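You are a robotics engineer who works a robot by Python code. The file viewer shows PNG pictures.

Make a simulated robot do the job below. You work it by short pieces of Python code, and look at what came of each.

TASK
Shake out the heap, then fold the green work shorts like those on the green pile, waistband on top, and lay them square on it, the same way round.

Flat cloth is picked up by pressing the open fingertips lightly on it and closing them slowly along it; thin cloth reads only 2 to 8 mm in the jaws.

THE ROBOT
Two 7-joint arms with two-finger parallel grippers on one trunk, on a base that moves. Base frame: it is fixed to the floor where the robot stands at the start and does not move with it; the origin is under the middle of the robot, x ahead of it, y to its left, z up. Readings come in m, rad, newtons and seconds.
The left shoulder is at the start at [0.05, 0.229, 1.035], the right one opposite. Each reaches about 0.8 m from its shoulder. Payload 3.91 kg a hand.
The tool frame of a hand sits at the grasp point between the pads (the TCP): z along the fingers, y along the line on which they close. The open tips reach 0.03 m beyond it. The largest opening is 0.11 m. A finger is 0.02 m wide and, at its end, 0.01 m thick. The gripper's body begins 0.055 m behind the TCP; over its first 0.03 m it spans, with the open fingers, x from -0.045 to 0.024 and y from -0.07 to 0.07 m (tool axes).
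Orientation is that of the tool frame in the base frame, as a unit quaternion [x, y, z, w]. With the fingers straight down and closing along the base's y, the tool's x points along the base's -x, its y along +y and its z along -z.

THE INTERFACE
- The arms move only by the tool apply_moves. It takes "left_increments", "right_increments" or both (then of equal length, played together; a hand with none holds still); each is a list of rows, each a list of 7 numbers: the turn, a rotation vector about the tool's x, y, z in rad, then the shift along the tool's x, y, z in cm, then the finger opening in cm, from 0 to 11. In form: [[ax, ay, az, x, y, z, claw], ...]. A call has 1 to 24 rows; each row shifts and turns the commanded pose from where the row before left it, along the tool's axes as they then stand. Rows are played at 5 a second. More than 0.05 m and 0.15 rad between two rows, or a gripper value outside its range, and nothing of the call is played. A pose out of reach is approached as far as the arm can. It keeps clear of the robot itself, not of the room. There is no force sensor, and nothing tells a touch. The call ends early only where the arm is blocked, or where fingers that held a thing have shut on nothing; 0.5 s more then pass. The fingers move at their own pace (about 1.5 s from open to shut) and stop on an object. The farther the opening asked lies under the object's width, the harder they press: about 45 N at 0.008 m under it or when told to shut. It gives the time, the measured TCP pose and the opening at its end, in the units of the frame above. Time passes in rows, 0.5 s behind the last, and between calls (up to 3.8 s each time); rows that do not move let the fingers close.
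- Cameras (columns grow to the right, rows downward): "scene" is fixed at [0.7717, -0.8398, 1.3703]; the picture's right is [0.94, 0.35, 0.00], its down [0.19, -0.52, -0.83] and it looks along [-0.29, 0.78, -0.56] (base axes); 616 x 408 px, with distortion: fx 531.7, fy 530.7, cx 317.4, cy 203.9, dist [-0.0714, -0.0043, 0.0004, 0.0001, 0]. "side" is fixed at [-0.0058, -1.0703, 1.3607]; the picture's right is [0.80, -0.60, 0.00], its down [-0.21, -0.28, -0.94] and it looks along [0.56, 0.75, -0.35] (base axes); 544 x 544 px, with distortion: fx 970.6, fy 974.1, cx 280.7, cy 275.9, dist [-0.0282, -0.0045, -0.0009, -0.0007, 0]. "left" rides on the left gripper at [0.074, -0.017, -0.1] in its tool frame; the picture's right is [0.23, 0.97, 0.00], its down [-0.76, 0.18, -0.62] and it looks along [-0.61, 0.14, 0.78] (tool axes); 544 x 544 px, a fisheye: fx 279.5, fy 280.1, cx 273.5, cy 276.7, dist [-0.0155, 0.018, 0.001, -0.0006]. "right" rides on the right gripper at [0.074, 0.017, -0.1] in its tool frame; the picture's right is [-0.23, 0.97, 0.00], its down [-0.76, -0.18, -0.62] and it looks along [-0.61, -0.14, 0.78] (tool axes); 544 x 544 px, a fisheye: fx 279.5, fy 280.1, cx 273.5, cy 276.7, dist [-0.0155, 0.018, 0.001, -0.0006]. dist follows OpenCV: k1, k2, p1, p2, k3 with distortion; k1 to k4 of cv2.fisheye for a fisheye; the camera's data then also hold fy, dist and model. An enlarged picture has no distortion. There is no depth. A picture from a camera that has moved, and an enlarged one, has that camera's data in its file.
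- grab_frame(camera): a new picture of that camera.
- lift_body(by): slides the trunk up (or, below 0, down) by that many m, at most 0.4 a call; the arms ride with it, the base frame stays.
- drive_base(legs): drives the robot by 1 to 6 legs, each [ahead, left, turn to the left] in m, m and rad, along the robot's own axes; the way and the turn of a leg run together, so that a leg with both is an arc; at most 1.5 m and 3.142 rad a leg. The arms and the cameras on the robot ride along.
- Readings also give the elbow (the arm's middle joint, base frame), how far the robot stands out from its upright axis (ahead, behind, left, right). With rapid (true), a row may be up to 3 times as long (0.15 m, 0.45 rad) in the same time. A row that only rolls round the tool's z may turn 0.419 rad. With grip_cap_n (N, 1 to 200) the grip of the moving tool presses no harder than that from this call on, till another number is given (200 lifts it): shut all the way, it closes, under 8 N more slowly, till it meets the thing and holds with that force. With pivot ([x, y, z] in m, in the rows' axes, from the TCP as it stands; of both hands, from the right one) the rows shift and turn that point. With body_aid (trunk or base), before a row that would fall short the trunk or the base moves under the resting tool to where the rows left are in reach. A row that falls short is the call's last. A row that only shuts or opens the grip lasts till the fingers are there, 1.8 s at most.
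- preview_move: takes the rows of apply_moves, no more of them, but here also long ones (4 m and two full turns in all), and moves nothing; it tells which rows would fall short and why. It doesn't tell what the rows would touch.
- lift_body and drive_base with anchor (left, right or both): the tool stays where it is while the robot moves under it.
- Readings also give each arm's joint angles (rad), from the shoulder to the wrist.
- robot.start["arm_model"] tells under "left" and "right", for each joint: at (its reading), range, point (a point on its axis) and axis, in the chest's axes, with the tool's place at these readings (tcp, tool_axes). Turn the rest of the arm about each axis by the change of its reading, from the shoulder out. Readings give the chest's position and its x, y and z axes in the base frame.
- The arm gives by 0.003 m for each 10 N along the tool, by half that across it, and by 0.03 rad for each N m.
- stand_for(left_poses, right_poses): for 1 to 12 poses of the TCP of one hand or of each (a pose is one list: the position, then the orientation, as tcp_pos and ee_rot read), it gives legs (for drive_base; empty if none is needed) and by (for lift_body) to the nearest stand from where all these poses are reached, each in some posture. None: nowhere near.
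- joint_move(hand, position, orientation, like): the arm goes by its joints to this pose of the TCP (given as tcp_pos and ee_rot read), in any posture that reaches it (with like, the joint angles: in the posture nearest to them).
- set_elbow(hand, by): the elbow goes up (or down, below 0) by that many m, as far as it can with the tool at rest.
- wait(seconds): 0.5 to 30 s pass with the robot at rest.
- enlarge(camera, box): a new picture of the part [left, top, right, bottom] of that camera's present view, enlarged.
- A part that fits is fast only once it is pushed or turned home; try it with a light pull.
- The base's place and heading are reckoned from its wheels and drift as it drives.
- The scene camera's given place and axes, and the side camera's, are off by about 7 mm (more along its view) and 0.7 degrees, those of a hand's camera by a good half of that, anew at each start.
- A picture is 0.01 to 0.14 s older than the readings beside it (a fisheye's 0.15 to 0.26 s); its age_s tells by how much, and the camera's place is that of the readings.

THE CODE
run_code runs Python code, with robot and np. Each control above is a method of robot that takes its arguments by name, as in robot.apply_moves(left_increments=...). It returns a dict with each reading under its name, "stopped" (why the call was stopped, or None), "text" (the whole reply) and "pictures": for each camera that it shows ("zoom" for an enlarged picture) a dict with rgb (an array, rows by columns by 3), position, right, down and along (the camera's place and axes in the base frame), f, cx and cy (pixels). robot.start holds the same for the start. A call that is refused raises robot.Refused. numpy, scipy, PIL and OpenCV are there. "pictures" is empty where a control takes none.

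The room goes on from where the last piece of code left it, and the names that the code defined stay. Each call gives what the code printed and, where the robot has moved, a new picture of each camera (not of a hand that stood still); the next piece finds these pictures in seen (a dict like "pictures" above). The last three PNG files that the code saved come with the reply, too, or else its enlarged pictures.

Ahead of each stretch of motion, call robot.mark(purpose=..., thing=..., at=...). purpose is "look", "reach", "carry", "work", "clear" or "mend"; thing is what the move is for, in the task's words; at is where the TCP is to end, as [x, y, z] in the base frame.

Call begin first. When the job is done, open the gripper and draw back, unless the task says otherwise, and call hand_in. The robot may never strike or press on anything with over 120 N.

Request:
begin()

```text
The code runs in /workdir/runs/start0.
time: 0.0
left_tcp_pos: [0.4816, 0.0039, 1.0883]
left_ee_rot: [-0.002, 1.0, 0.002, -0.001]
left_opening: 0.11
left_joint angles: [2.258, 0.072, -1.89, 1.072, -0.855, 1.703, -2.204]
left_elbow: [0.2939, 0.2322, 1.2272]
right_tcp_pos: [0.3526, -0.4059, 1.0781]
right_ee_rot: [0.003, 1.0, -0.003, 0.003]
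right_opening: 0.11
right_joint angles: [0.03, 2.194, 0.251, 1.758, 2.234, -1.686, 0.305]
right_elbow: [0.0641, -0.478, 1.2201]
trunk travel left (down, up): [-0.255, 0.248]
robot x, y, heading: [0.0029, -0.0001, 0.004]
stands out: [0.53, 0.3, 0.3, 0.55]
chest position: [-0.0001, 0.0, 1.0349]
chest axes: [[1.0, 0.0, 0.0], [0.0, 1.0, 0.0], [0.0, 0.0, 1.0]]
at 0 s; pictures: scene, right, left, side
```

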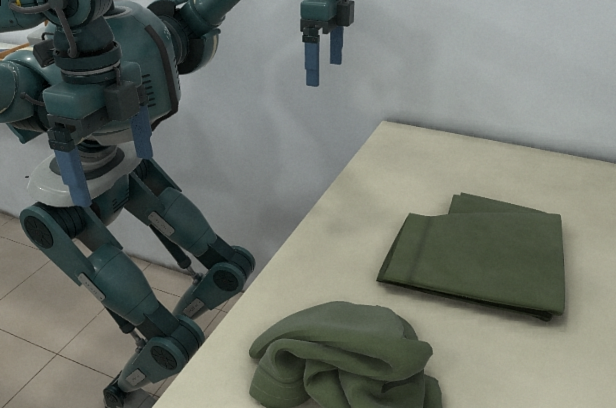

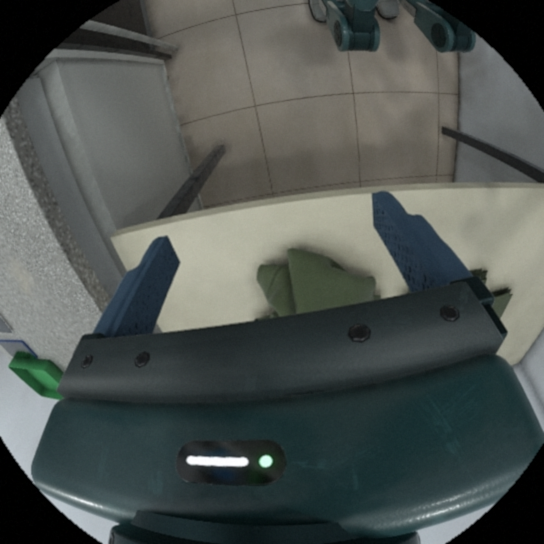

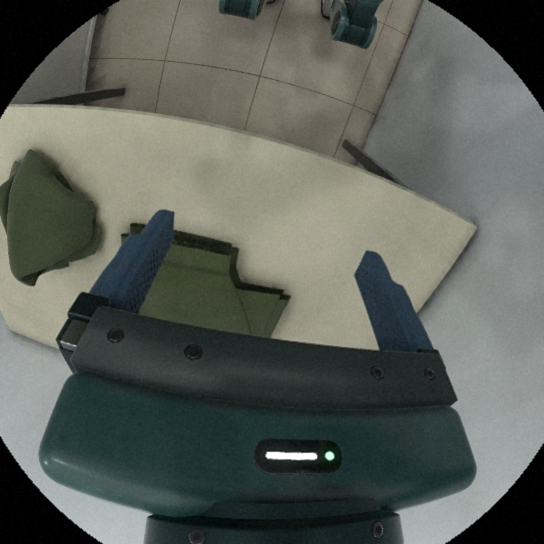

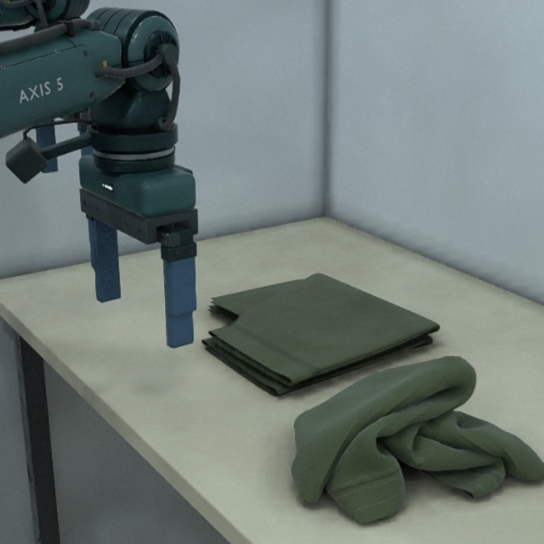

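```python
import numpy as np, cv2
from PIL import Image
print(robot.start.keys())
for k,v in robot.start['pictures'].items():
    print(k,{a:b for a,b in v.items() if a!='rgb'})
print(robot.start['arm_model'])
a=robot.enlarge(camera='scene',box=[360,170,590,340])
b=robot.enlarge(camera='side',box=[190,250,450,420])
c=robot.enlarge(camera='side',box=[280,330,544,544])
```

```text
dict_keys(['stopped', 'text', 'time', 'left_tcp_pos', 'left_ee_rot', 'left_opening', 'left_joint angles', 'left_elbow', 'right_tcp_pos', 'right_ee_rot', 'right_opening', 'right_joint angles', 'right_elbow', 'trunk travel left (down, up)', 'robot x, y, heading', 'stands out', 'chest position', 'chest axes', 'pictures', 'arm_model'])
scene {'position': array([ 0.7717, -0.8398,  1.3703]), 'right': array([0.9381, 0.3465, 0.    ]), 'down': array([ 0.1924, -0.5209, -0.8316]), 'along': array([-0.2881,  0.7801, -0.5553]), 'f': 531.7, 'cx': 317.4, 'cy': 203.9, 'fy': 530.7, 'dist': array([-0.0714, -0.0043,  0.0004,  0.0001,  0.    ]), 'model': 'radial', 'age_s': 0.07}
right {'position': array([ 0.2785, -0.3881,  1.1782]), 'right': array([ 0.2332,  0.9724, -0.0039]), 'down': array([ 0.7575, -0.1792,  0.6277]), 'along': array([ 0.6097, -0.1494, -0.7785]), 'f': 279.5, 'cx': 273.5, 'cy': 276.7, 'fy': 280.1, 'dist': array([-0.0155,  0.018 ,  0.001 , -0.0006]), 'model': 'fisheye', 'age_s': 0.179}
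left {'position': array([ 0.4086, -0.0137,  1.1892]), 'right': array([-0.2296,  0.9732,  0.0043]), 'down': array([0.7623, 0.1771, 0.6225]), 'along': array([ 0.6051,  0.1462, -0.7827]), 'f': 279.5, 'cx': 273.5, 'cy': 276.7, 'fy': 280.1, 'dist': array([-0.0155,  0.018 ,  0.001 , -0.0006]), 'model': 'fisheye', 'age_s': 0.17}
side {'position': array([-0.0058, -1.0703,  1.3607]), 'right': array([ 0.8014, -0.5981,  0.    ]), 'down': array([-0.2079, -0.2785, -0.9377]), 'along': array([ 0.5608,  0.7515, -0.3476]), 'f': 970.6, 'cx': 280.7, 'cy': 275.9, 'fy': 974.1, 'dist': array([-0.0282, -0.0045, -0.0009, -0.0007,  0.    ]), 'model': 'radial', 'age_s': 0.088}
{'left': {'at': [2.25881, 0.07138, -1.89037, 1.07233, -0.85434, 1.70257, -2.20435], 'range': [[-1.15192, 2.96706], [-0.40143, 2.56563], [-2.56563, 2.56563], [0.03491, 2.51327], [-2.86234, 2.86234], [-2.00713, 2.00713], [-3.00197, 3.00197]], 'point': [[0.05, 0.1646, 0.0], [0.05, 0.229, 0.0], [0.1217, 0.2356, 0.0589], [0.2939, 0.2322, 0.1923], [0.3617, 0.1659, 0.2176], [0.4819, 0.0032, 0.2436], [0.4818, 0.0034, 0.1886]], 'axis': [[0.0, -1.0, 0.0], [-0.6349, 0.0, 0.7726], [-0.7706, -0.0714, -0.6333], [0.5855, 0.3134, -0.7477], [-0.5896, 0.7976, -0.1274], [0.8041, 0.5945, 0.0005], [0.002, -0.0036, 1.0]], 'slides': [False, False, False, False, False, False, False], 'tcp': [0.4815, 0.0039, 0.0536], 'tool_axes': [[-1.0, -0.0031, 0.002], [-0.0031, 1.0, 0.0036], [-0.002, 0.0036, -1.0]]}, 'right': {'at': [0.03019, 2.19423, 0.25133, 1.75824, 2.23385, -1.68634, 0.30543], 'range': [[-1.15192, 2.96706], [-0.40143, 2.56563], [-2.56563, 2.56563], [0.03491, 2.51327], [-2.86234, 2.86234], [-2.00713, 2.00713], [-3.00197, 3.00197]], 'point': [[0.05, -0.1646, 0.0], [0.05, -0.229, 0.0], [0.0484, -0.3045, 0.0543], [0.0638, -0.4778, 0.1855], [0.1581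, -0.465, 0.2092], [0.3516, -0.405, 0.2333], [0.3518, -0.4053, 0.1783]], 'axis': [[0.0, -1.0, 0.0], [-0.9995, 0.0, -0.0301], [-0.0176, -0.8119, 0.5836], [-0.2723, 0.5655, 0.7785], [0.9485, 0.2939, 0.1182], [0.2952, -0.9554, 0.0067], [0.0047, -0.0055, -1.0]], 'slides': [False, False, False, False, False, False, False], 'tcp': [0.3525, -0.4061, 0.0433], 'tool_axes': [[-1.0, 0.0057, -0.0048], [0.0057, 1.0, -0.0055], [0.0047, -0.0055, -1.0]]}}
at 0 s; pictures: 002_zoom.png, 003_zoom.png, 004_zoom.png
```

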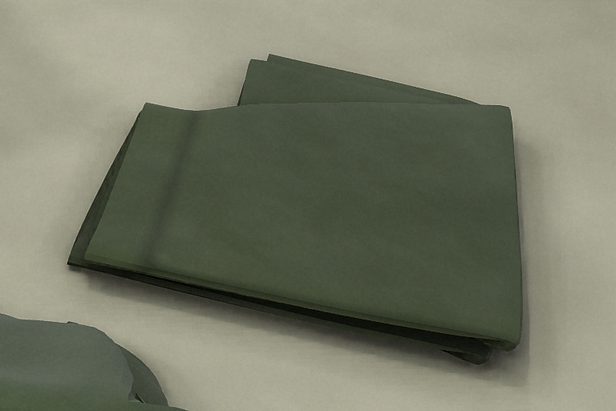

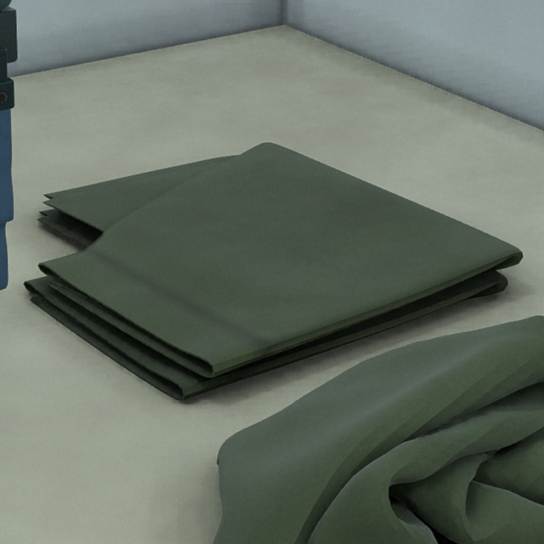

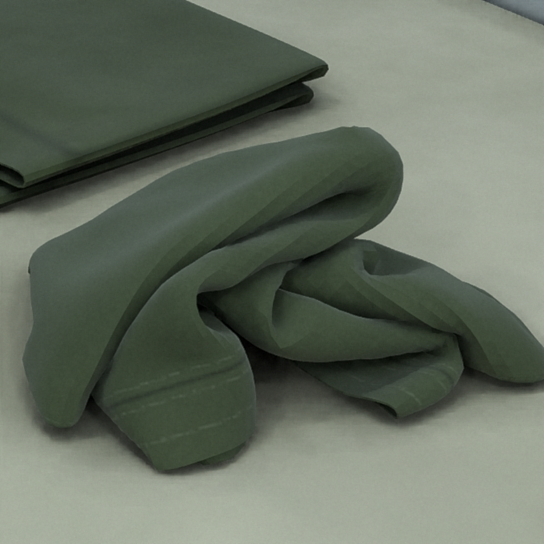

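```python
from scipy.spatial.transform import Rotation as R
def ray(p,u,v):
    fx=p['f']; fy=p.get('fy',fx); 
    K=np.array([[fx,0,p['cx']],[0,fy,p['cy']],[0,0,1.]])
    pt=np.array([[[u,v]]],float)
    m=p.get('model')
    if m=='fisheye': 
        x,y=cv2.fisheye.undistortPoints(pt,K,np.array(p['dist'],float))[0,0]
    elif m=='radial': x,y=cv2.undistortPoints(pt,K,np.array(p['dist'],float))[0,0]
    else: x,y=(u-p['cx'])/fx,(v-p['cy'])/fy
    d=x*np.array(p['right'])+y*np.array(p['down'])+np.array(p['along'])
    return np.array(p['position']),d/np.linalg.norm(d)
def onz(p,u,v,z):
    o,d=ray(p,u,v); return o+d*(z-o[2])/d[2]
def tri(*obs):
    A=np.zeros((3,3));b=np.zeros(3);rs=[]
    for p,u,v in obs:
        o,d=ray(p,u,v);M=np.eye(3)-np.outer(d,d);A+=M;b+=M@o;rs.append((o,M))
    X=np.linalg.solve(A,b)
    return X,[round(float(np.linalg.norm(M@(X-o))),4) for o,M in rs]
def proj(p,X):
    X=np.atleast_2d(np.array(X,float))-np.array(p['position'])
    C=np.stack([X@np.array(p['right']),X@np.array(p['down']),X@np.array(p['along'])],1)
    fx=p['f']; fy=p.get('fy',fx); K=np.array([[fx,0,p['cx']],[0,fy,p['cy']],[0,0,1.]])
    m=p.get('model')
    if m=='fisheye':
        r=np.hypot(C[:,0],C[:,1]);th=np.arctan2(r,C[:,2]);k=p['dist']
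        td=th*(1+k[0]*th**2+k[1]*th**4+k[2]*th**6+k[3]*th**8)
        s=td/np.maximum(r,1e-9)
        return np.stack([fx*C[:,0]*s+p['cx'],fy*C[:,1]*s+p['cy']],1)
    d=np.array(p['dist'],float) if m=='radial' else np.zeros(5)
    return cv2.projectPoints(C.reshape(-1,1,3),np.zeros(3),np.zeros(3),K,d)[0][:,0]
def ortho(p,z,x0=0.3,x1=1.1,y0=-0.8,y1=0.5,res=0.0015,grid=0.1):
    # picture: up=+x, left=+y
    xs=np.arange(x1,x0,-res);ys=np.arange(y1,y0,-res)
    XX,YY=np.meshgrid(xs,ys,indexing='ij')
    P=np.stack([XX.ravel(),YY.ravel(),np.full(XX.size,z)],1)
    uv=proj(p,P).astype(np.float32).reshape(len(xs),len(ys),2)
    im=cv2.remap(np.ascontiguousarray(p['rgb']),uv[...,0],uv[...,1],cv2.INTER_CUBIC)
    if grid:
        ov=im.copy()
        for x in np.arange(np.ceil(x0/grid)*grid,x1,grid):
            r=int(round((x1-x)/res));cv2.line(ov,(0,r),(im.shape[1],r),(255,255,0),1);cv2.putText(im,'%.2f'%x,(2,r-2),0,0.4,(255,0,0),1);cv2.putText(ov,'%.2f'%x,(2,r-2),0,0.4,(255,0,0),1)
        for y in np.arange(np.ceil(y0/grid)*grid,y1,grid):
            c=int(round((y1-y)/res));cv2.line(ov,(c,0),(c,im.shape[0]),(255,255,0),1);cv2.putText(im,'%.2f'%y,(c+2,12),0,0.4,(255,0,0),1);cv2.putText(ov,'%.2f'%y,(c+2,12),0,0.4,(255,0,0),1)
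        im=cv2.addWeighted(im,0.75,ov,0.25,0)
    return im
def save(im,n): Image.fromarray(im).save(n)
S=robot.start['pictures']
za=a['pictures']['zoom'];zb=b['pictures']['zoom'];zc=c['pictures']['zoom']
print({k:v for k,v in za.items() if k!='rgb'})
print('wb near corner',tri((za,84,259),(zb,213,366)))
print('wb far corner',tri((za,146,103),(zb,39,265)))
print('fold near corner',tri((za,520,340),(zb,521,253)))
print('fold far corner',tri((za,510,107),(zb,268,143)))
print('lower wb near corner',tri((za,67,264),(zb,182,390)))
print('hem',tri((za,249,60),(zb,43,195)))
print('table corner',tri((S['scene'],384,121),(S['left'],477,227)))
print('table corner',tri((S['scene'],384,121),(S['left'],477,227),(S['side'],-8,281)))
```

```text
{'position': array([ 0.7717, -0.8398,  1.3703]), 'right': array([0.9381, 0.3465, 0.    ]), 'down': array([ 0.1924, -0.5209, -0.8316]), 'along': array([-0.2881,  0.7801, -0.5553]), 'f': 1251.5, 'cx': -71.2, 'cy': 81.6, 'age_s': 0.07}
wb near corner (array([ 0.65131661, -0.21833559,  0.81969573]), [0.0059, 0.0059])
wb far corner (array([ 0.65180691, -0.0259932 ,  0.81818137]), [0.0045, 0.0045])
fold near corner (array([ 0.91857288, -0.20498406,  0.82186795]), [0.0027, 0.0027])
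fold far corner (array([0.91753917, 0.06294459, 0.81996381]), [0.0042, 0.0042])
lower wb near corner (array([ 0.63773322, -0.20673532,  0.8024594 ]), [0.0068, 0.0068])
hem (array([0.71737585, 0.0681843 , 0.81950528]), [0.0076, 0.0076])
table corner (array([0.50133203, 0.40762455, 0.7912436 ]), [0.0078, 0.0078])
table corner (array([0.50191171, 0.40024249, 0.79830657]), [0.01, 0.0065, 0.0037])
at 0 s; pictures: none, as the robot has not moved
```

```python
zt=0.785
o1=ortho(S['scene'],zt,0.3,1.3,-0.9,0.55,0.002)
o2=ortho(S['side'],zt,0.3,1.3,-0.9,0.55,0.002)
o3=ortho(S['left'],zt,0.3,1.3,-0.9,0.55,0.002)
o4=ortho(S['right'],zt,0.3,1.3,-0.9,0.55,0.002)
save(np.vstack([np.hstack([o1,o2]),np.hstack([o3,o4])]),'o.png')
```

```text
at 0 s; pictures: o.png
```

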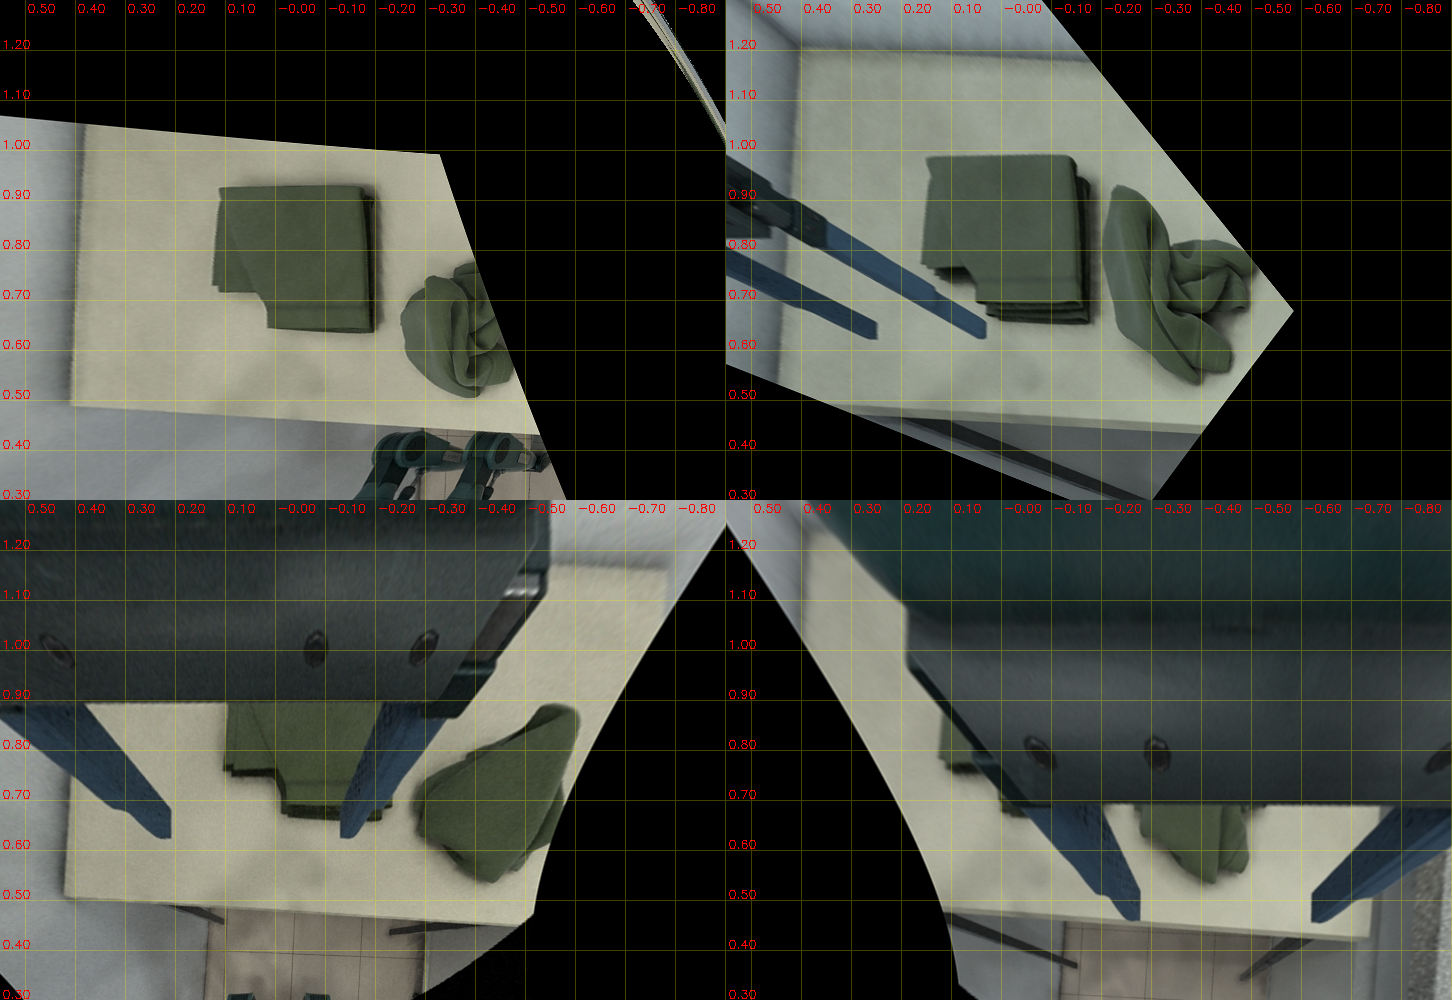

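```python
h1=robot.enlarge(camera='scene',box=[240,290,450,408])['pictures']['zoom']
h2=robot.enlarge(camera='side',box=[300,420,420,540])['pictures']['zoom']
h3=robot.enlarge(camera='side',box=[410,400,544,534])['pictures']['zoom']
def br(im,g=1.8): return np.clip(im.astype(float)*g,0,255).astype(np.uint8)
save(br(h1['rgb']),'h1.png');save(br(h2['rgb']),'h2.png');save(br(h3['rgb']),'h3.png')
```

```text
at 0 s; pictures: h1.png, h2.png, h3.png
```

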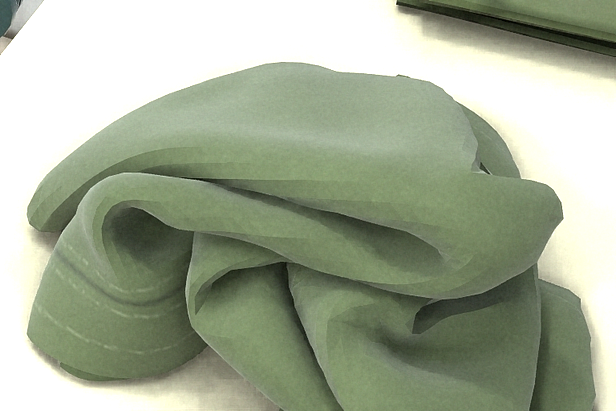

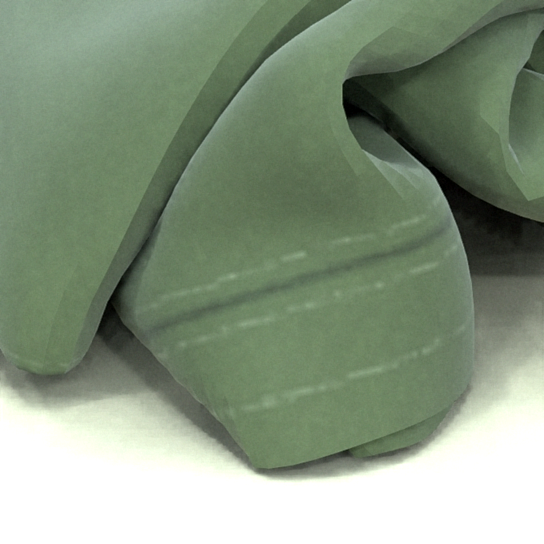

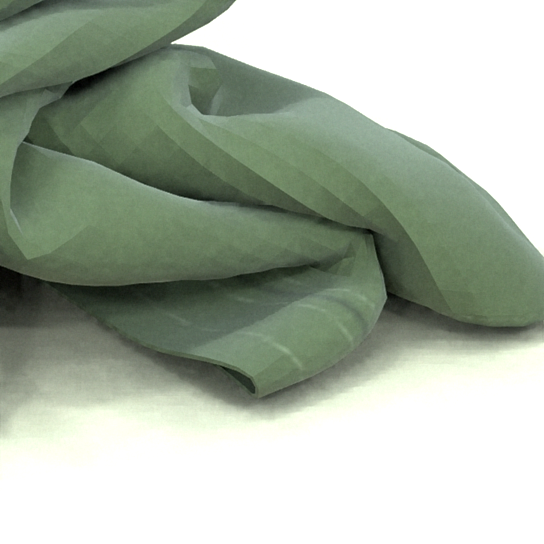

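```python
h4=robot.enlarge(camera='right',box=[245,225,385,365])['pictures']['zoom']
h5=robot.enlarge(camera='left',box=[0,140,150,290])['pictures']['zoom']
h6=robot.enlarge(camera='left',box=[115,190,300,375])['pictures']['zoom']
save(br(h4['rgb']),'h4.png');save(br(h5['rgb']),'h5.png');save(br(h6['rgb']),'h6.png')
```

```text
at 0 s; pictures: h4.png, h5.png, h6.png
```

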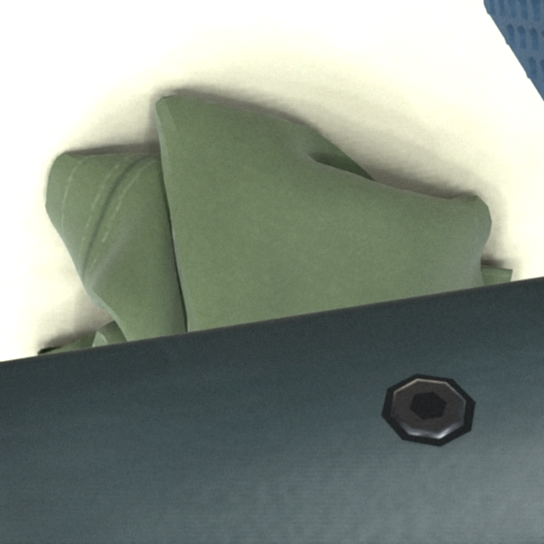

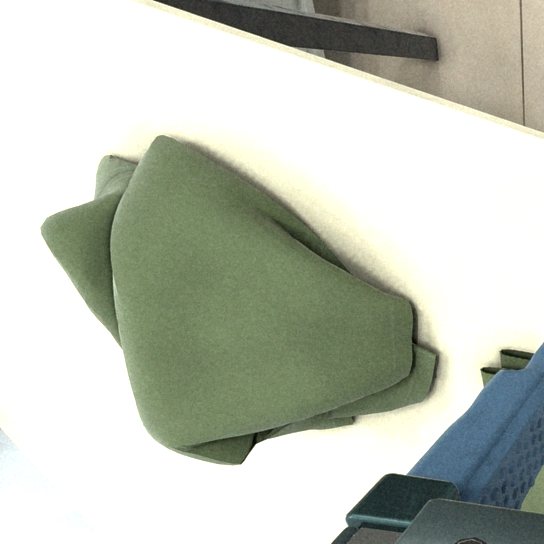

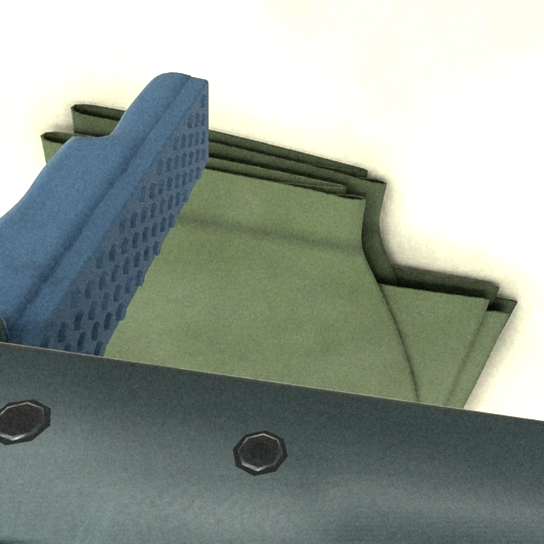

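```python
p1=robot.enlarge(camera='side',box=[195,290,305,400])['pictures']['zoom']
p2=robot.enlarge(camera='left',box=[205,225,297,317])['pictures']['zoom']
p3=robot.enlarge(camera='scene',box=[470,265,575,335])['pictures']['zoom']
def br(im,g=2.2): return (np.clip(im.astype(float)*g/255,0,1)**0.8*255).astype(np.uint8)
save(br(p1['rgb']),'p1.png');save(br(p2['rgb']),'p2.png');save(br(p3['rgb']),'p3.png')
```

```text
at 0 s; pictures: p1.png, p2.png, p3.png
```

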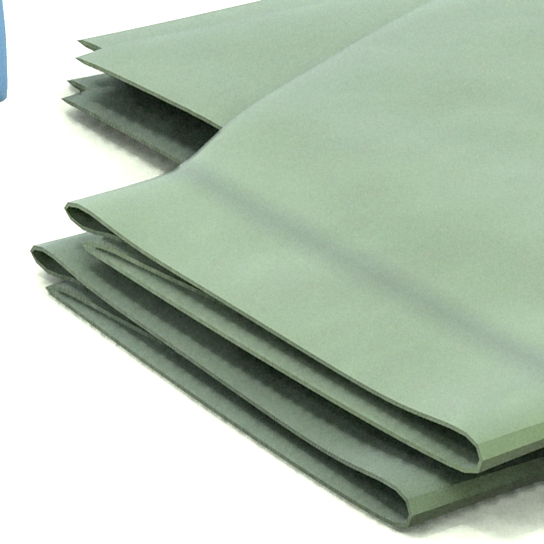

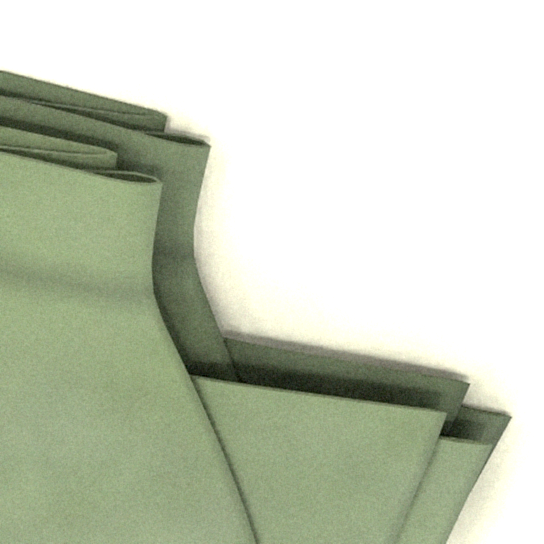

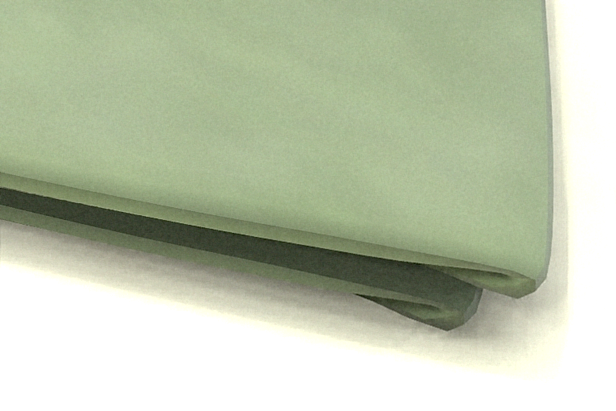

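```python
print('A corner', tri((h1,31,340),(h2,255,467)), tri((h1,31,340),(h2,255,467),(h4,55,158)))
print('A line end', tri((h1,56,255),(h2,150,328)),tri((h1,56,255),(h2,150,328),(h4,148,160)))
print('leg tip', tri((h1,30,215),(h2,45,372)),tri((h1,30,215),(h2,45,372),(h4,165,98),(h5,160,137)))
print('B', tri((h3,257,395),(h4,40,353)), onz(h3,257,395,0.79))
print('top', tri((h1,560,205),(zc,400,165)))
o1=ortho(S['right'],0.0,-0.5,1.3,-1.5,0.7,0.003,0.2)
o2=ortho(S['right'],0.88,-0.2,1.0,-1.3,0.2,0.002,0.1)
save(br(o1,1.4),'o1.png');save(br(o2,1.2),'o2.png')
save(cv2.resize(br(S['right']['rgb'],1.4),None,fx=2,fy=2,interpolation=cv2.INTER_CUBIC),'o3.png')
```

```text
A corner (array([ 0.54276227, -0.46691388,  0.79493427]), [0.0058, 0.0058]) (array([ 0.54251766, -0.47348398,  0.80144493]), [0.0058, 0.0085, 0.0045])
A line end (array([ 0.5403002 , -0.43384849,  0.81331161]), [0.0065, 0.0065]) (array([ 0.54185951, -0.43433013,  0.81528632]), [0.0071, 0.0065, 0.0034])
leg tip (array([ 0.51879737, -0.41834956,  0.80665065]), [0.0016, 0.0016]) (array([ 0.52267445, -0.41790474,  0.80581244]), [0.0038, 0.0038, 0.0031, 0.0077])
B (array([ 0.65348   , -0.51554511,  0.8149337 ]), [0.0036, 0.0036]) [ 0.67771283 -0.49272986  0.79      ]
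top (array([ 0.75394976, -0.40919525,  0.88421406]), [0.0073, 0.0073])
at 0 s; pictures: o1.png, o2.png, o3.png
```

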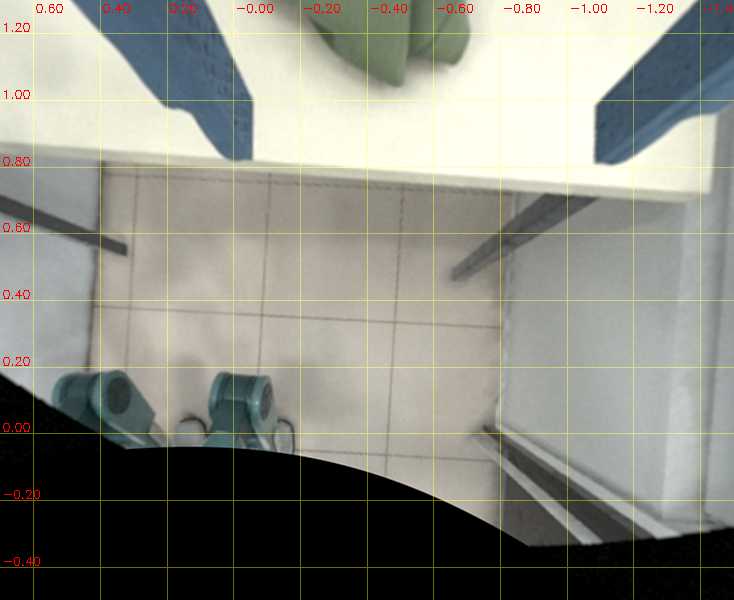

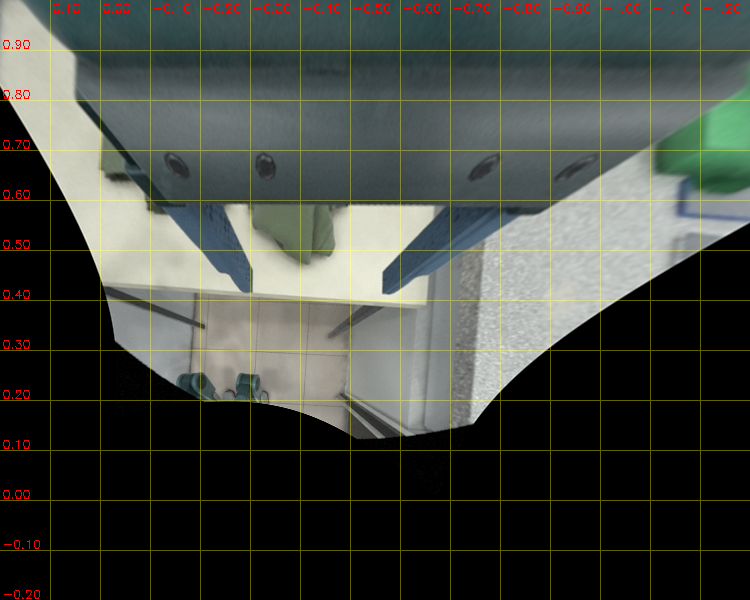

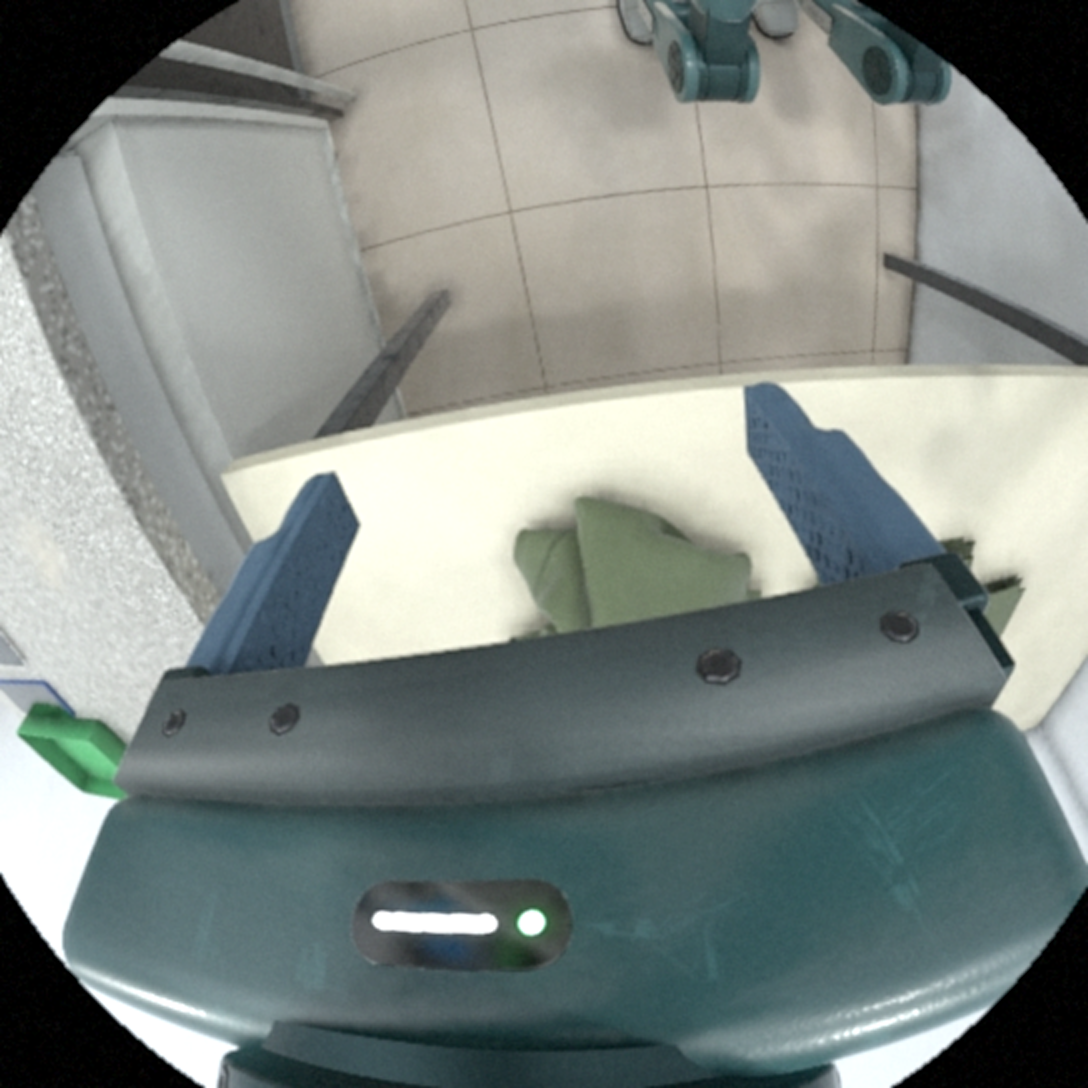

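```python
e=robot.enlarge(camera='right',box=[20,0,230,210])['pictures']['zoom']
save(br(e['rgb'],1.3),'e.png')
AM=robot.start['arm_model']
def fk(hand,q,full=False):
    m=AM[hand];Rm=np.eye(3);t=np.zeros(3);pts=[];axs=[]
    for i in range(7):
        p=np.array(m['point'][i]);ax=np.array(m['axis'][i]);ax=ax/np.linalg.norm(ax)
        pts.append(Rm@p+t);axs.append(Rm@ax)
        Ri=R.from_rotvec(ax*(q[i]-m['at'][i])).as_matrix()
        t=Rm@(p-Ri@p)+t;Rm=Rm@Ri
    P=Rm@np.array(m['tcp'])+t;O=Rm@np.array(m['tool_axes']).T
    return (P,O,np.array(pts),np.array(axs)) if full else (P,O)
for h in ['left','right']:
    P,O,pts,axs=fk(h,AM[h]['at'],True)
    print(h,np.linalg.norm(pts[3]-pts[1]),np.linalg.norm(pts[5]-pts[3]),np.linalg.norm(P-pts[5]))
# robot body in the scene picture
for nm,(u,v) in dict(chest=(178,100),chestlow=(165,135),pelvis=(135,160)).items():
    o,d=ray(S['scene'],u,v)
    print(nm,[np.round(o+d*(y-o[1])/d[1],3) for y in (-0.1,0,0.1)])
print(tri((S['scene'],228,280),(S['left'],357,30),(S['right'],457,35)))
```

```text
left 0.3106070507892569 0.30069368134365576 0.1900017105186161
right 0.3106479196775668 0.30068841015243675 0.19000531571511362
chest [array([ 0.235, -0.1  ,  1.005]), array([ 0.163, -0.   ,  0.955]), array([0.09 , 0.1  , 0.906])]
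chestlow [array([ 0.194, -0.1  ,  0.929]), array([0.116, 0.   , 0.869]), array([0.038, 0.1  , 0.809])]
pelvis [array([ 0.11, -0.1 ,  0.86]), array([0.021, 0.   , 0.79 ]), array([-0.068,  0.1  ,  0.721])]
(array([0.15334717, 0.16476949, 0.35556215]), [0.0303, 0.0105, 0.0247])
at 0 s; pictures: e.png
```

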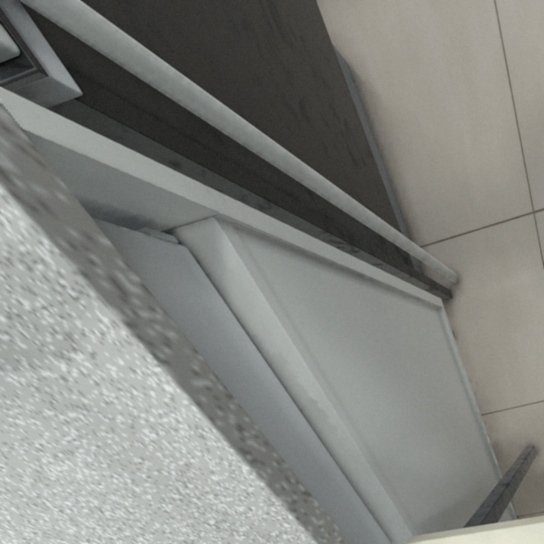

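```python
from scipy.spatial.transform import Slerp
from scipy.interpolate import PchipInterpolator
st=dict(robot.start)
def U(v): v=np.array(v,float);return v/np.linalg.norm(v)
def ori(z,x):
    z=U(z);x=np.array(x,float);x=U(x-z*(x@z));return R.from_matrix(np.stack([x,np.cross(z,x),z],1))
def cur(h): return np.array(st[h+'_tcp_pos'],float),R.from_quat(st[h+'_ee_rot'])
grip={'left':11.0,'right':11.0}
def path(h,wps,start=None,smooth=True):
    # wps: list of (pos, rot or None, opening cm or None, n rows)
    p,r=start if start is not None else cur(h);g=grip[h]
    T=[0];P=[p];Rs=[r];G=[g]
    for w in wps:
        T.append(T[-1]+w[3]);P.append(np.array(w[0],float) if w[0] is not None else P[-1]);Rs.append(w[1] if w[1] is not None else Rs[-1]);G.append(w[2] if w[2] is not None else G[-1])
    t=np.arange(T[-1]+1)
    P=np.array(P)
    PP=PchipInterpolator(T,P)(t) if smooth and len(T)>2 else np.stack([np.interp(t,T,P[:,i]) for i in range(3)],1)
    RR=Slerp(T,R.concatenate(Rs))(t);GG=np.interp(t,T,G)
    return PP,RR,GG
def torows(PP,RR,GG):
    rows=[]
    for i in range(1,len(PP)):
        rv=(RR[i-1].inv()*RR[i]).as_rotvec();d=RR[i-1].inv().apply(PP[i]-PP[i-1])*100
        rows.append([float(x) for x in [*rv,*d,GG[i]]])
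    return rows
def mx(rows): 
    a=np.array(rows);return len(a),round(np.linalg.norm(a[:,:3],axis=1).max(),3),round(np.linalg.norm(a[:,3:6],axis=1).max(),2)
def show(r):
    for k in ['stopped','time','left_tcp_pos','left_opening','left_joint angles','left_elbow','right_tcp_pos','right_opening','right_joint angles','right_elbow','robot x, y, heading','chest position']:
        if k in r: print(k,r[k])
cmd={}
def go(L=None,Rr=None,preview=False,startL=None,startR=None,quiet=False,smooth=True,**kw):
    global st
    args={};ends={}
    for h,w,s in (('left',L,startL),('right',Rr,startR)):
        if w is None: continue
        pa=path(h,w,s,smooth);args[h+'_increments']=torows(*pa);ends[h]=(pa[0][-1],pa[1][-1],pa[2][-1])
        if not quiet: print(h,'rows',mx(args[h+'_increments']))
    if preview:
        r=robot.preview_move(**args,**kw);print(r['text']);return r
    r=robot.apply_moves(**args,**kw);st.update(r)
    for h,e in ends.items():
        grip[h]=float(e[2]);cmd[h]=(e[0],e[1])
        p,q=cur(h);print(h,'err mm',np.round((p-e[0])*1000,1),'rad',round((q.inv()*e[1]).magnitude(),3))
    if not quiet: show(r)
    elif r['stopped']: print(r['stopped'])
    return r
base1=np.array([0.08,-0.40,0])
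oL=ori((0.57,0,-0.82),(0,-1,0)); oR=ori((0,0.64,-0.77),(-1,0,0))
pL=np.array([0.555,-0.455,0.81])-0.20*oL.apply([0,0,1]); pR=np.array([0.675,-0.50,0.815])-0.20*oR.apply([0,0,1])
print(pL,pR)
r=go([(pL-base1,oL,6,16)],[(pR-base1,oR,6,16)],preview=True)
print(r.keys())
```

```text
[ 0.44084579 -0.455       0.97422185] [ 0.675      -0.6278403   0.96880786]
left rows (16, np.float64(0.104), np.float64(1.1))
right rows (16, np.float64(0.044), np.float64(2.0))
every row is in reach
dict_keys(['stopped', 'text', 'every row is in reach', 'pictures'])
at 0 s; pictures: scene, side
```

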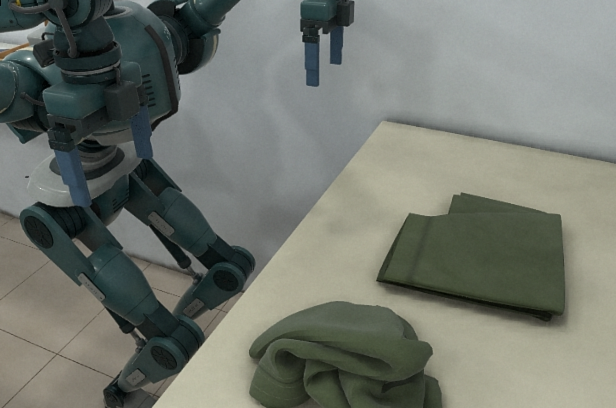

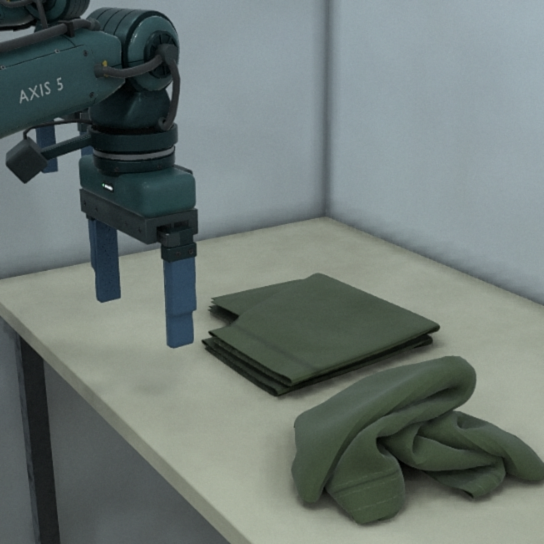

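```python
pL=np.array([0.50,-0.455,0.96]);pR=np.array([0.675,-0.61,0.96])
gA=np.array([0.555,-0.455,0.81]);gB=np.array([0.675,-0.50,0.815])
hL=ori((0.35,-0.75,-0.5),(0,0,1));hR=ori((0.35,0.75,-0.5),(0,0,1))
lL=ori((0.45,-0.55,-0.70),(1,0,0.6));lR=ori((0.45,0.55,-0.70),(1,0,0.6))
b2=np.array([0.23,-0.40,0])
L=[(pL-base1,oL,6,3),(gA-base1,oL,6,2),(np.array([0.56,-0.33,1.1])-base1,ori((0.4,-0.5,-0.7),(-1,-0.5,0.5)),1,3),(np.array([0.52,-0.29,1.35])-base1,hL,1,3),(np.array([0.45,-0.29,1.15])-base1,hL,1,3),(np.array([0.7,-0.30,0.95])-b2,hL,1,3),(np.array([0.92,-0.30,0.82])-b2,lL,1,3)]
Rr=[(pR-base1,oR,6,3),(gB-base1,oR,6,2),(np.array([0.6,-0.6,1.1])-base1,ori((0.2,0.7,-0.7),(-1,0.5,0.5)),1,3),(np.array([0.52,-0.65,1.35])-base1,hR,1,3),(np.array([0.45,-0.65,1.15])-base1,hR,1,3),(np.array([0.7,-0.66,0.95])-b2,hR,1,3),(np.array([0.92,-0.66,0.82])-b2,lR,1,3)]
r=go(L,Rr,preview=True)
```

```text
left rows (20, np.float64(0.553), np.float64(13.21))
right rows (20, np.float64(0.42), np.float64(14.16))
right hand would fall short: row 4, 5, 6, 19, 20 (row 4: joint 1, 2 at its end (1 is at the shoulder); short by 0.099 m and 0.0 rad; another posture of the arm reaches the last pose; with body_aid the robot looks for a place from which the rows are in reach)
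at 0 s; pictures: scene, side
```

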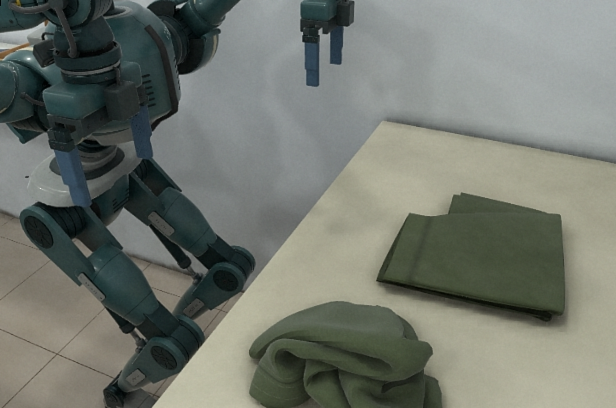

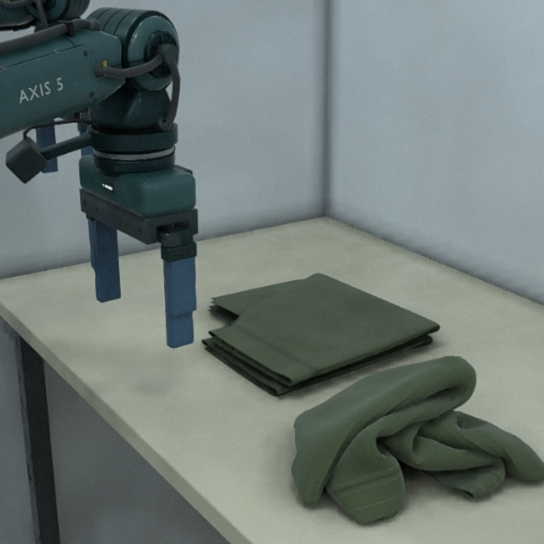

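```python
def chest(base=(0,0,0),cz=1.035): return np.array([base[0],base[1],cz]),R.from_euler('z',base[2])
def ikstep(h,q,P,O,iters=40,null=0.15):
    lim=np.array(AM[h]['range']);q=np.array(q,float);mid=lim.mean(1);hw=(lim[:,1]-lim[:,0])/2
    for it in range(iters):
        p,o,pts,axs=fk(h,q,True)
        e=np.r_[P-p,0.2*R.from_matrix(O@o.T).as_rotvec()]
        J=np.vstack([np.cross(axs,p-pts).T,0.2*axs.T])
        Ji=J.T@np.linalg.inv(J@J.T+1e-4*np.eye(6))
        g=-((q-mid)/hw)**5/hw*(null if it<iters-8 else 0)
        dq=Ji@e+(np.eye(7)-Ji@J)@g
        n=np.abs(dq).max()
        if n>0.3: dq*=0.3/n
        q=np.clip(q+dq,lim[:,0],lim[:,1])
    p,o,pts,axs=fk(h,q,True)
    return q,np.linalg.norm(P-p),R.from_matrix(O@o.T).magnitude(),pts
def ik(h,q,P,O,base=(0,0,0),cz=1.035,**k):
    c,rc=chest(base,cz)
    q,ep,er,pts=ikstep(h,q,rc.inv().apply(np.array(P)-c),(rc.inv()*O).as_matrix(),**k)
    return q,ep,er,rc.apply(pts)+c
def sols(h,P,O,base=(0,0,0),cz=1.035,n=25):
    rng=np.random.default_rng(0);lim=np.array(AM[h]['range']);out=[]
    for i in range(n):
        q,ep,er,pts=ik(h,rng.uniform(lim[:,0],lim[:,1]),P,O,base,cz,iters=70)
        if ep<0.002 and er<0.02 and not any(np.abs(q-o[0]).max()<0.6 for o in out): out.append((q,pts[3]))
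    return out
def follow(h,q,wps,cz=1.035,base=(0,0,0)):
    for i in range(len(wps)):
        if i:
            sl=Slerp([0,1],R.concatenate([wps[i-1][1],wps[i][1]]))
            for s in (0.25,0.5,0.75): q,*_=ik(h,q,(1-s)*np.array(wps[i-1][0])+s*np.array(wps[i][0]),sl(s),base,cz,iters=14,null=0.1)
        q,ep,er,pts=ik(h,q,wps[i][0],wps[i][1],base,cz,iters=20,null=0.1)
        print('  ',np.round(q,2),'err',round(ep,3),round(er,2),'elbow',np.round(pts[3],2))
np.set_printoptions(suppress=True,precision=4,linewidth=160)
for h,W in (('left',L),('right',Rr)):
    print(h,'from present');follow(h,st[h+'_joint angles'],[cur(h)]+W)
    for q,e in sols(h,W[0][0],W[0][1]):
        print(h,'alt');follow(h,q,W)
```

```text
left from present
   [ 2.24  0.08 -1.86  1.07 -0.88  1.71 -2.19] err 0.0 0.0 elbow [0.3  0.23 1.22]
   [ 2.48 -0.06 -2.1   1.87 -1.4   0.97  0.22] err 0.0 0.0 elbow [0.25 0.19 1.27]
   [ 1.96 -0.08 -2.18  1.71 -1.91  1.03  0.38] err 0.0 0.0 elbow [0.34 0.19 1.14]
   [ 2.22  0.73 -1.73  1.8  -1.18  1.01 -1.21] err 0.0 0.0 elbow [0.25 0.42 1.18]
   [ 2.45  0.65 -1.52  1.21 -0.71  1.33 -0.24] err 0.0 0.0 elbow [0.21 0.4  1.24]
   [ 2.23  1.12 -1.52  2.13 -0.95  0.91 -0.  ] err 0.0 0.0 elbow [0.17 0.5  1.13]
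   [ 1.72  1.05 -1.7   2.05 -1.26  0.52 -0.29] err 0.0 0.0 elbow [0.22 0.49 1.06]
   [ 1.48  0.42 -1.7   0.95 -1.13  0.67  0.15] err 0.0 0.0 elbow [0.34 0.34 1.01]
left alt
   [ 1.9   0.11 -1.59  1.87 -1.85  1.6   0.19] err 0.0 0.0 elbow [0.34 0.24 1.13]
   [ 1.67  0.07 -1.89  1.71 -2.14  1.33  0.23] err 0.0 0.0 elbow [0.36 0.23 1.06]
   [ 2.02  0.74 -1.47  1.8  -1.33  1.16 -1.15] err 0.0 0.0 elbow [0.27 0.42 1.14]
   [ 2.34  0.63 -1.31  1.21 -0.86  1.39 -0.17] err 0.0 0.0 elbow [0.23 0.4  1.22]
   [ 2.07  1.11 -1.33  2.13 -1.02  0.98  0.05] err 0.0 0.0 elbow [0.18 0.5  1.11]
   [ 1.59  1.05 -1.55  2.05 -1.33  0.59 -0.25] err 0.0 0.0 elbow [0.22 0.49 1.04]
   [ 1.44  0.42 -1.59  0.95 -1.24  0.71  0.17] err 0.0 0.0 elbow [0.34 0.34 1.  ]
left alt
   [ 2.79 -0.29 -2.34  1.87 -0.98  0.61  0.02] err 0.0 0.0 elbow [0.17 0.13 1.3 ]
   [ 2.12 -0.21 -2.35  1.71 -1.78  0.83  0.45] err 0.0 0.0 elbow [0.31 0.15 1.18]
   [ 2.32  0.72 -1.85  1.8  -1.1   0.94 -1.25] err 0.0 0.0 elbow [0.23 0.42 1.2 ]
   [ 2.51  0.65 -1.61  1.21 -0.64  1.3  -0.27] err 0.0 0.0 elbow [0.2  0.4  1.24]
   [ 2.29  1.12 -1.59  2.13 -0.92  0.89 -0.02] err 0.0 0.0 elbow [0.16 0.5  1.14]
   [ 1.76  1.04 -1.75  2.05 -1.24  0.5  -0.3 ] err 0.0 0.0 elbow [0.22 0.49 1.06]
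   [ 1.5   0.42 -1.74  0.95 -1.09  0.65  0.13] err 0.0 0.0 elbow [0.34 0.34 1.01]
left alt
   [ 2.07  0.09 -1.74  1.87  1.41 -1.43 -2.92] err 0.0 0.0 elbow [0.32 0.24 1.18]
   [ 1.8   0.01 -2.02  1.71  1.1  -1.21 -2.84] err 0.0 0.0 elbow [0.35 0.22 1.1 ]
   [ 1.93  0.73 -1.36  1.81  1.76 -1.22 -3.  ] err 0.001 1.28 elbow [0.28 0.42 1.13]
   [ 1.96  0.37 -0.49  1.21  1.65 -1.8  -3.  ] err 0.0 0.14 elbow [0.31 0.33 1.16]
   [ 1.36  0.74 -0.41  2.13  1.75 -1.51 -2.88] err 0.0 0.0 elbow [0.28 0.43 1.  ]
   [ 0.95  0.88 -0.76  2.05  1.53 -0.99 -3.  ] err 0.0 0.33 elbow [0.23 0.46 0.93]
   [ 1.21  0.37 -1.08  0.95  1.46 -0.93 -2.94] err 0.0 0.0 elbow [0.33 0.33 0.94]
right from present
   [ 0.02  2.18  0.27  1.76  2.22 -1.7   0.32] err 0.0 0.0 elbow [ 0.06 -0.48  1.22]
   [-1.15  2.55  0.95  0.96  2.76 -1.33  0.12] err 0.009 0.02 elbow [ 0.3  -0.39  1.13]
   [-1.15  2.57  0.83  1.14  2.86 -0.9   0.06] err 0.135 0.24 elbow [ 0.3  -0.39  1.13]
   [-0.75  2.31  0.95  1.43  2.7  -1.16  1.07] err 0.0 0.0 elbow [ 0.21 -0.45  1.19]
   [-0.43  2.36  1.11  1.04  2.79 -1.51  2.52] err 0.0 0.0 elbow [ 0.16 -0.43  1.24]
   [-0.32  1.73  0.97  1.97  2.49 -1.16  2.66] err 0.0 0.0 elbow [ 0.08 -0.53  1.09]
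   [-0.78  1.84  0.7   1.87  2.64 -0.73  1.99] err 0.0 0.0 elbow [ 0.13 -0.52  1.09]
   [-1.15  2.53  0.82  0.96  2.86 -0.67  2.63] err 0.15 0.25 elbow [ 0.29 -0.4   1.13]
right alt
   [ 1.99 -0.19  2.23  0.96 -1.66 -1.77 -0.56] err 0.0 0.0 elbow [ 0.34 -0.18  1.15]
   [ 1.79 -0.39  2.35  1.03 -1.53 -1.47 -0.61] err 0.0 0.0 elbow [ 0.34 -0.12  1.08]
   [ 2.48 -0.3   2.35  1.43 -1.75 -1.75  0.02] err 0.0 0.0 elbow [ 0.25 -0.15  1.26]
   [ 2.8  -0.09  2.24  1.04 -1.68 -2.01  1.75] err 0.0 0.0 elbow [ 0.16 -0.22  1.32]
   [ 2.9  -0.28  2.26  1.97 -1.9  -1.83  0.99] err 0.0 0.0 elbow [ 0.13 -0.16  1.33]
   [ 2.38 -0.07  2.47  1.87 -1.64 -1.55  0.63] err 0.0 0.0 elbow [ 0.28 -0.22  1.25]
   [ 1.7  -0.05  2.31  0.81 -1.36 -1.21  2.07] err 0.0 0.0 elbow [ 0.36 -0.23  1.06]
right alt
   [ 1.43  0.59 -0.97  0.97 -1.32  1.68 -2.72] err 0.0 0.0 elbow [ 0.32 -0.39  1.01]
   [ 1.21  0.45 -1.1   1.04 -1.39  1.34 -2.7 ] err 0.0 0.0 elbow [ 0.32 -0.35  0.94]
   [ 1.61  0.84 -0.97  1.44 -1.15  1.54 -1.7 ] err 0.0 0.0 elbow [ 0.27 -0.45  1.06]
   [ 2.23  0.78 -1.07  1.04 -0.95  1.72 -0.34] err 0.0 0.0 elbow [ 0.23 -0.43  1.19]
   [ 1.81  1.42 -1.06  1.97 -0.8   1.27 -0.36] err 0.0 0.0 elbow [ 0.11 -0.53  1.06]
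   [ 1.39  1.38 -1.32  1.87 -0.85  0.87 -0.9 ] err 0.0 0.0 elbow [ 0.13 -0.53  1.03]
   [ 1.39  0.63 -1.49  0.81 -1.02  0.9  -0.24] err 0.0 0.0 elbow [ 0.31 -0.4   0.99]
right alt
   [ 1.48  0.61 -1.07  0.96  1.91 -1.64  0.41] err 0.0 0.0 elbow [ 0.31 -0.39  1.02]
   [ 1.24  0.46 -1.16  1.03  1.8  -1.31  0.44] err 0.0 0.0 elbow [ 0.32 -0.35  0.95]
   [ 1.63  0.85 -1.    1.43  2.01 -1.52  1.44] err 0.0 0.0 elbow [ 0.27 -0.45  1.06]
   [ 2.23  0.78 -1.07  1.03  2.19 -1.72  2.8 ] err 0.0 0.0 elbow [ 0.23 -0.43  1.19]
   [ 1.83  1.42 -1.08  1.97  2.35 -1.26  2.78] err 0.0 0.0 elbow [ 0.11 -0.53  1.06]
   [ 1.4   1.38 -1.33  1.87  2.3  -0.87  2.24] err 0.0 0.0 elbow [ 0.13 -0.53  1.03]
   [ 1.39  0.63 -1.49  0.81  2.12 -0.9   2.9 ] err 0.0 0.0 elbow [ 0.31 -0.4   0.99]
right alt
   [ 1.72  0.66 -1.62  0.96 -0.84  1.46 -2.84] err 0.0 0.0 elbow [ 0.3  -0.4   1.07]
   [ 1.43  0.49 -1.56  1.04 -1.    1.14 -2.78] err 0.0 0.0 elbow [ 0.33 -0.36  1.  ]
   [ 1.91  0.91 -1.44  1.44 -0.9   1.36 -1.81] err 0.0 0.0 elbow [ 0.24 -0.46  1.11]
   [ 2.41  0.82 -1.44  1.04 -0.73  1.62 -0.43] err 0.0 0.0 elbow [ 0.2  -0.44  1.21]
   [ 2.12  1.43 -1.4   1.97 -0.75  1.23 -0.4 ] err 0.0 0.0 elbow [ 0.1  -0.53  1.07]
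   [ 1.66  1.38 -1.62  1.87 -0.78  0.84 -0.95] err 0.0 0.0 elbow [ 0.13 -0.53  1.04]
   [ 1.49  0.63 -1.72  0.81 -0.81  0.84 -0.3 ] err 0.0 0.0 elbow [ 0.31 -0.4   1.01]
at 0 s; pictures: none, as the robot has not moved
```

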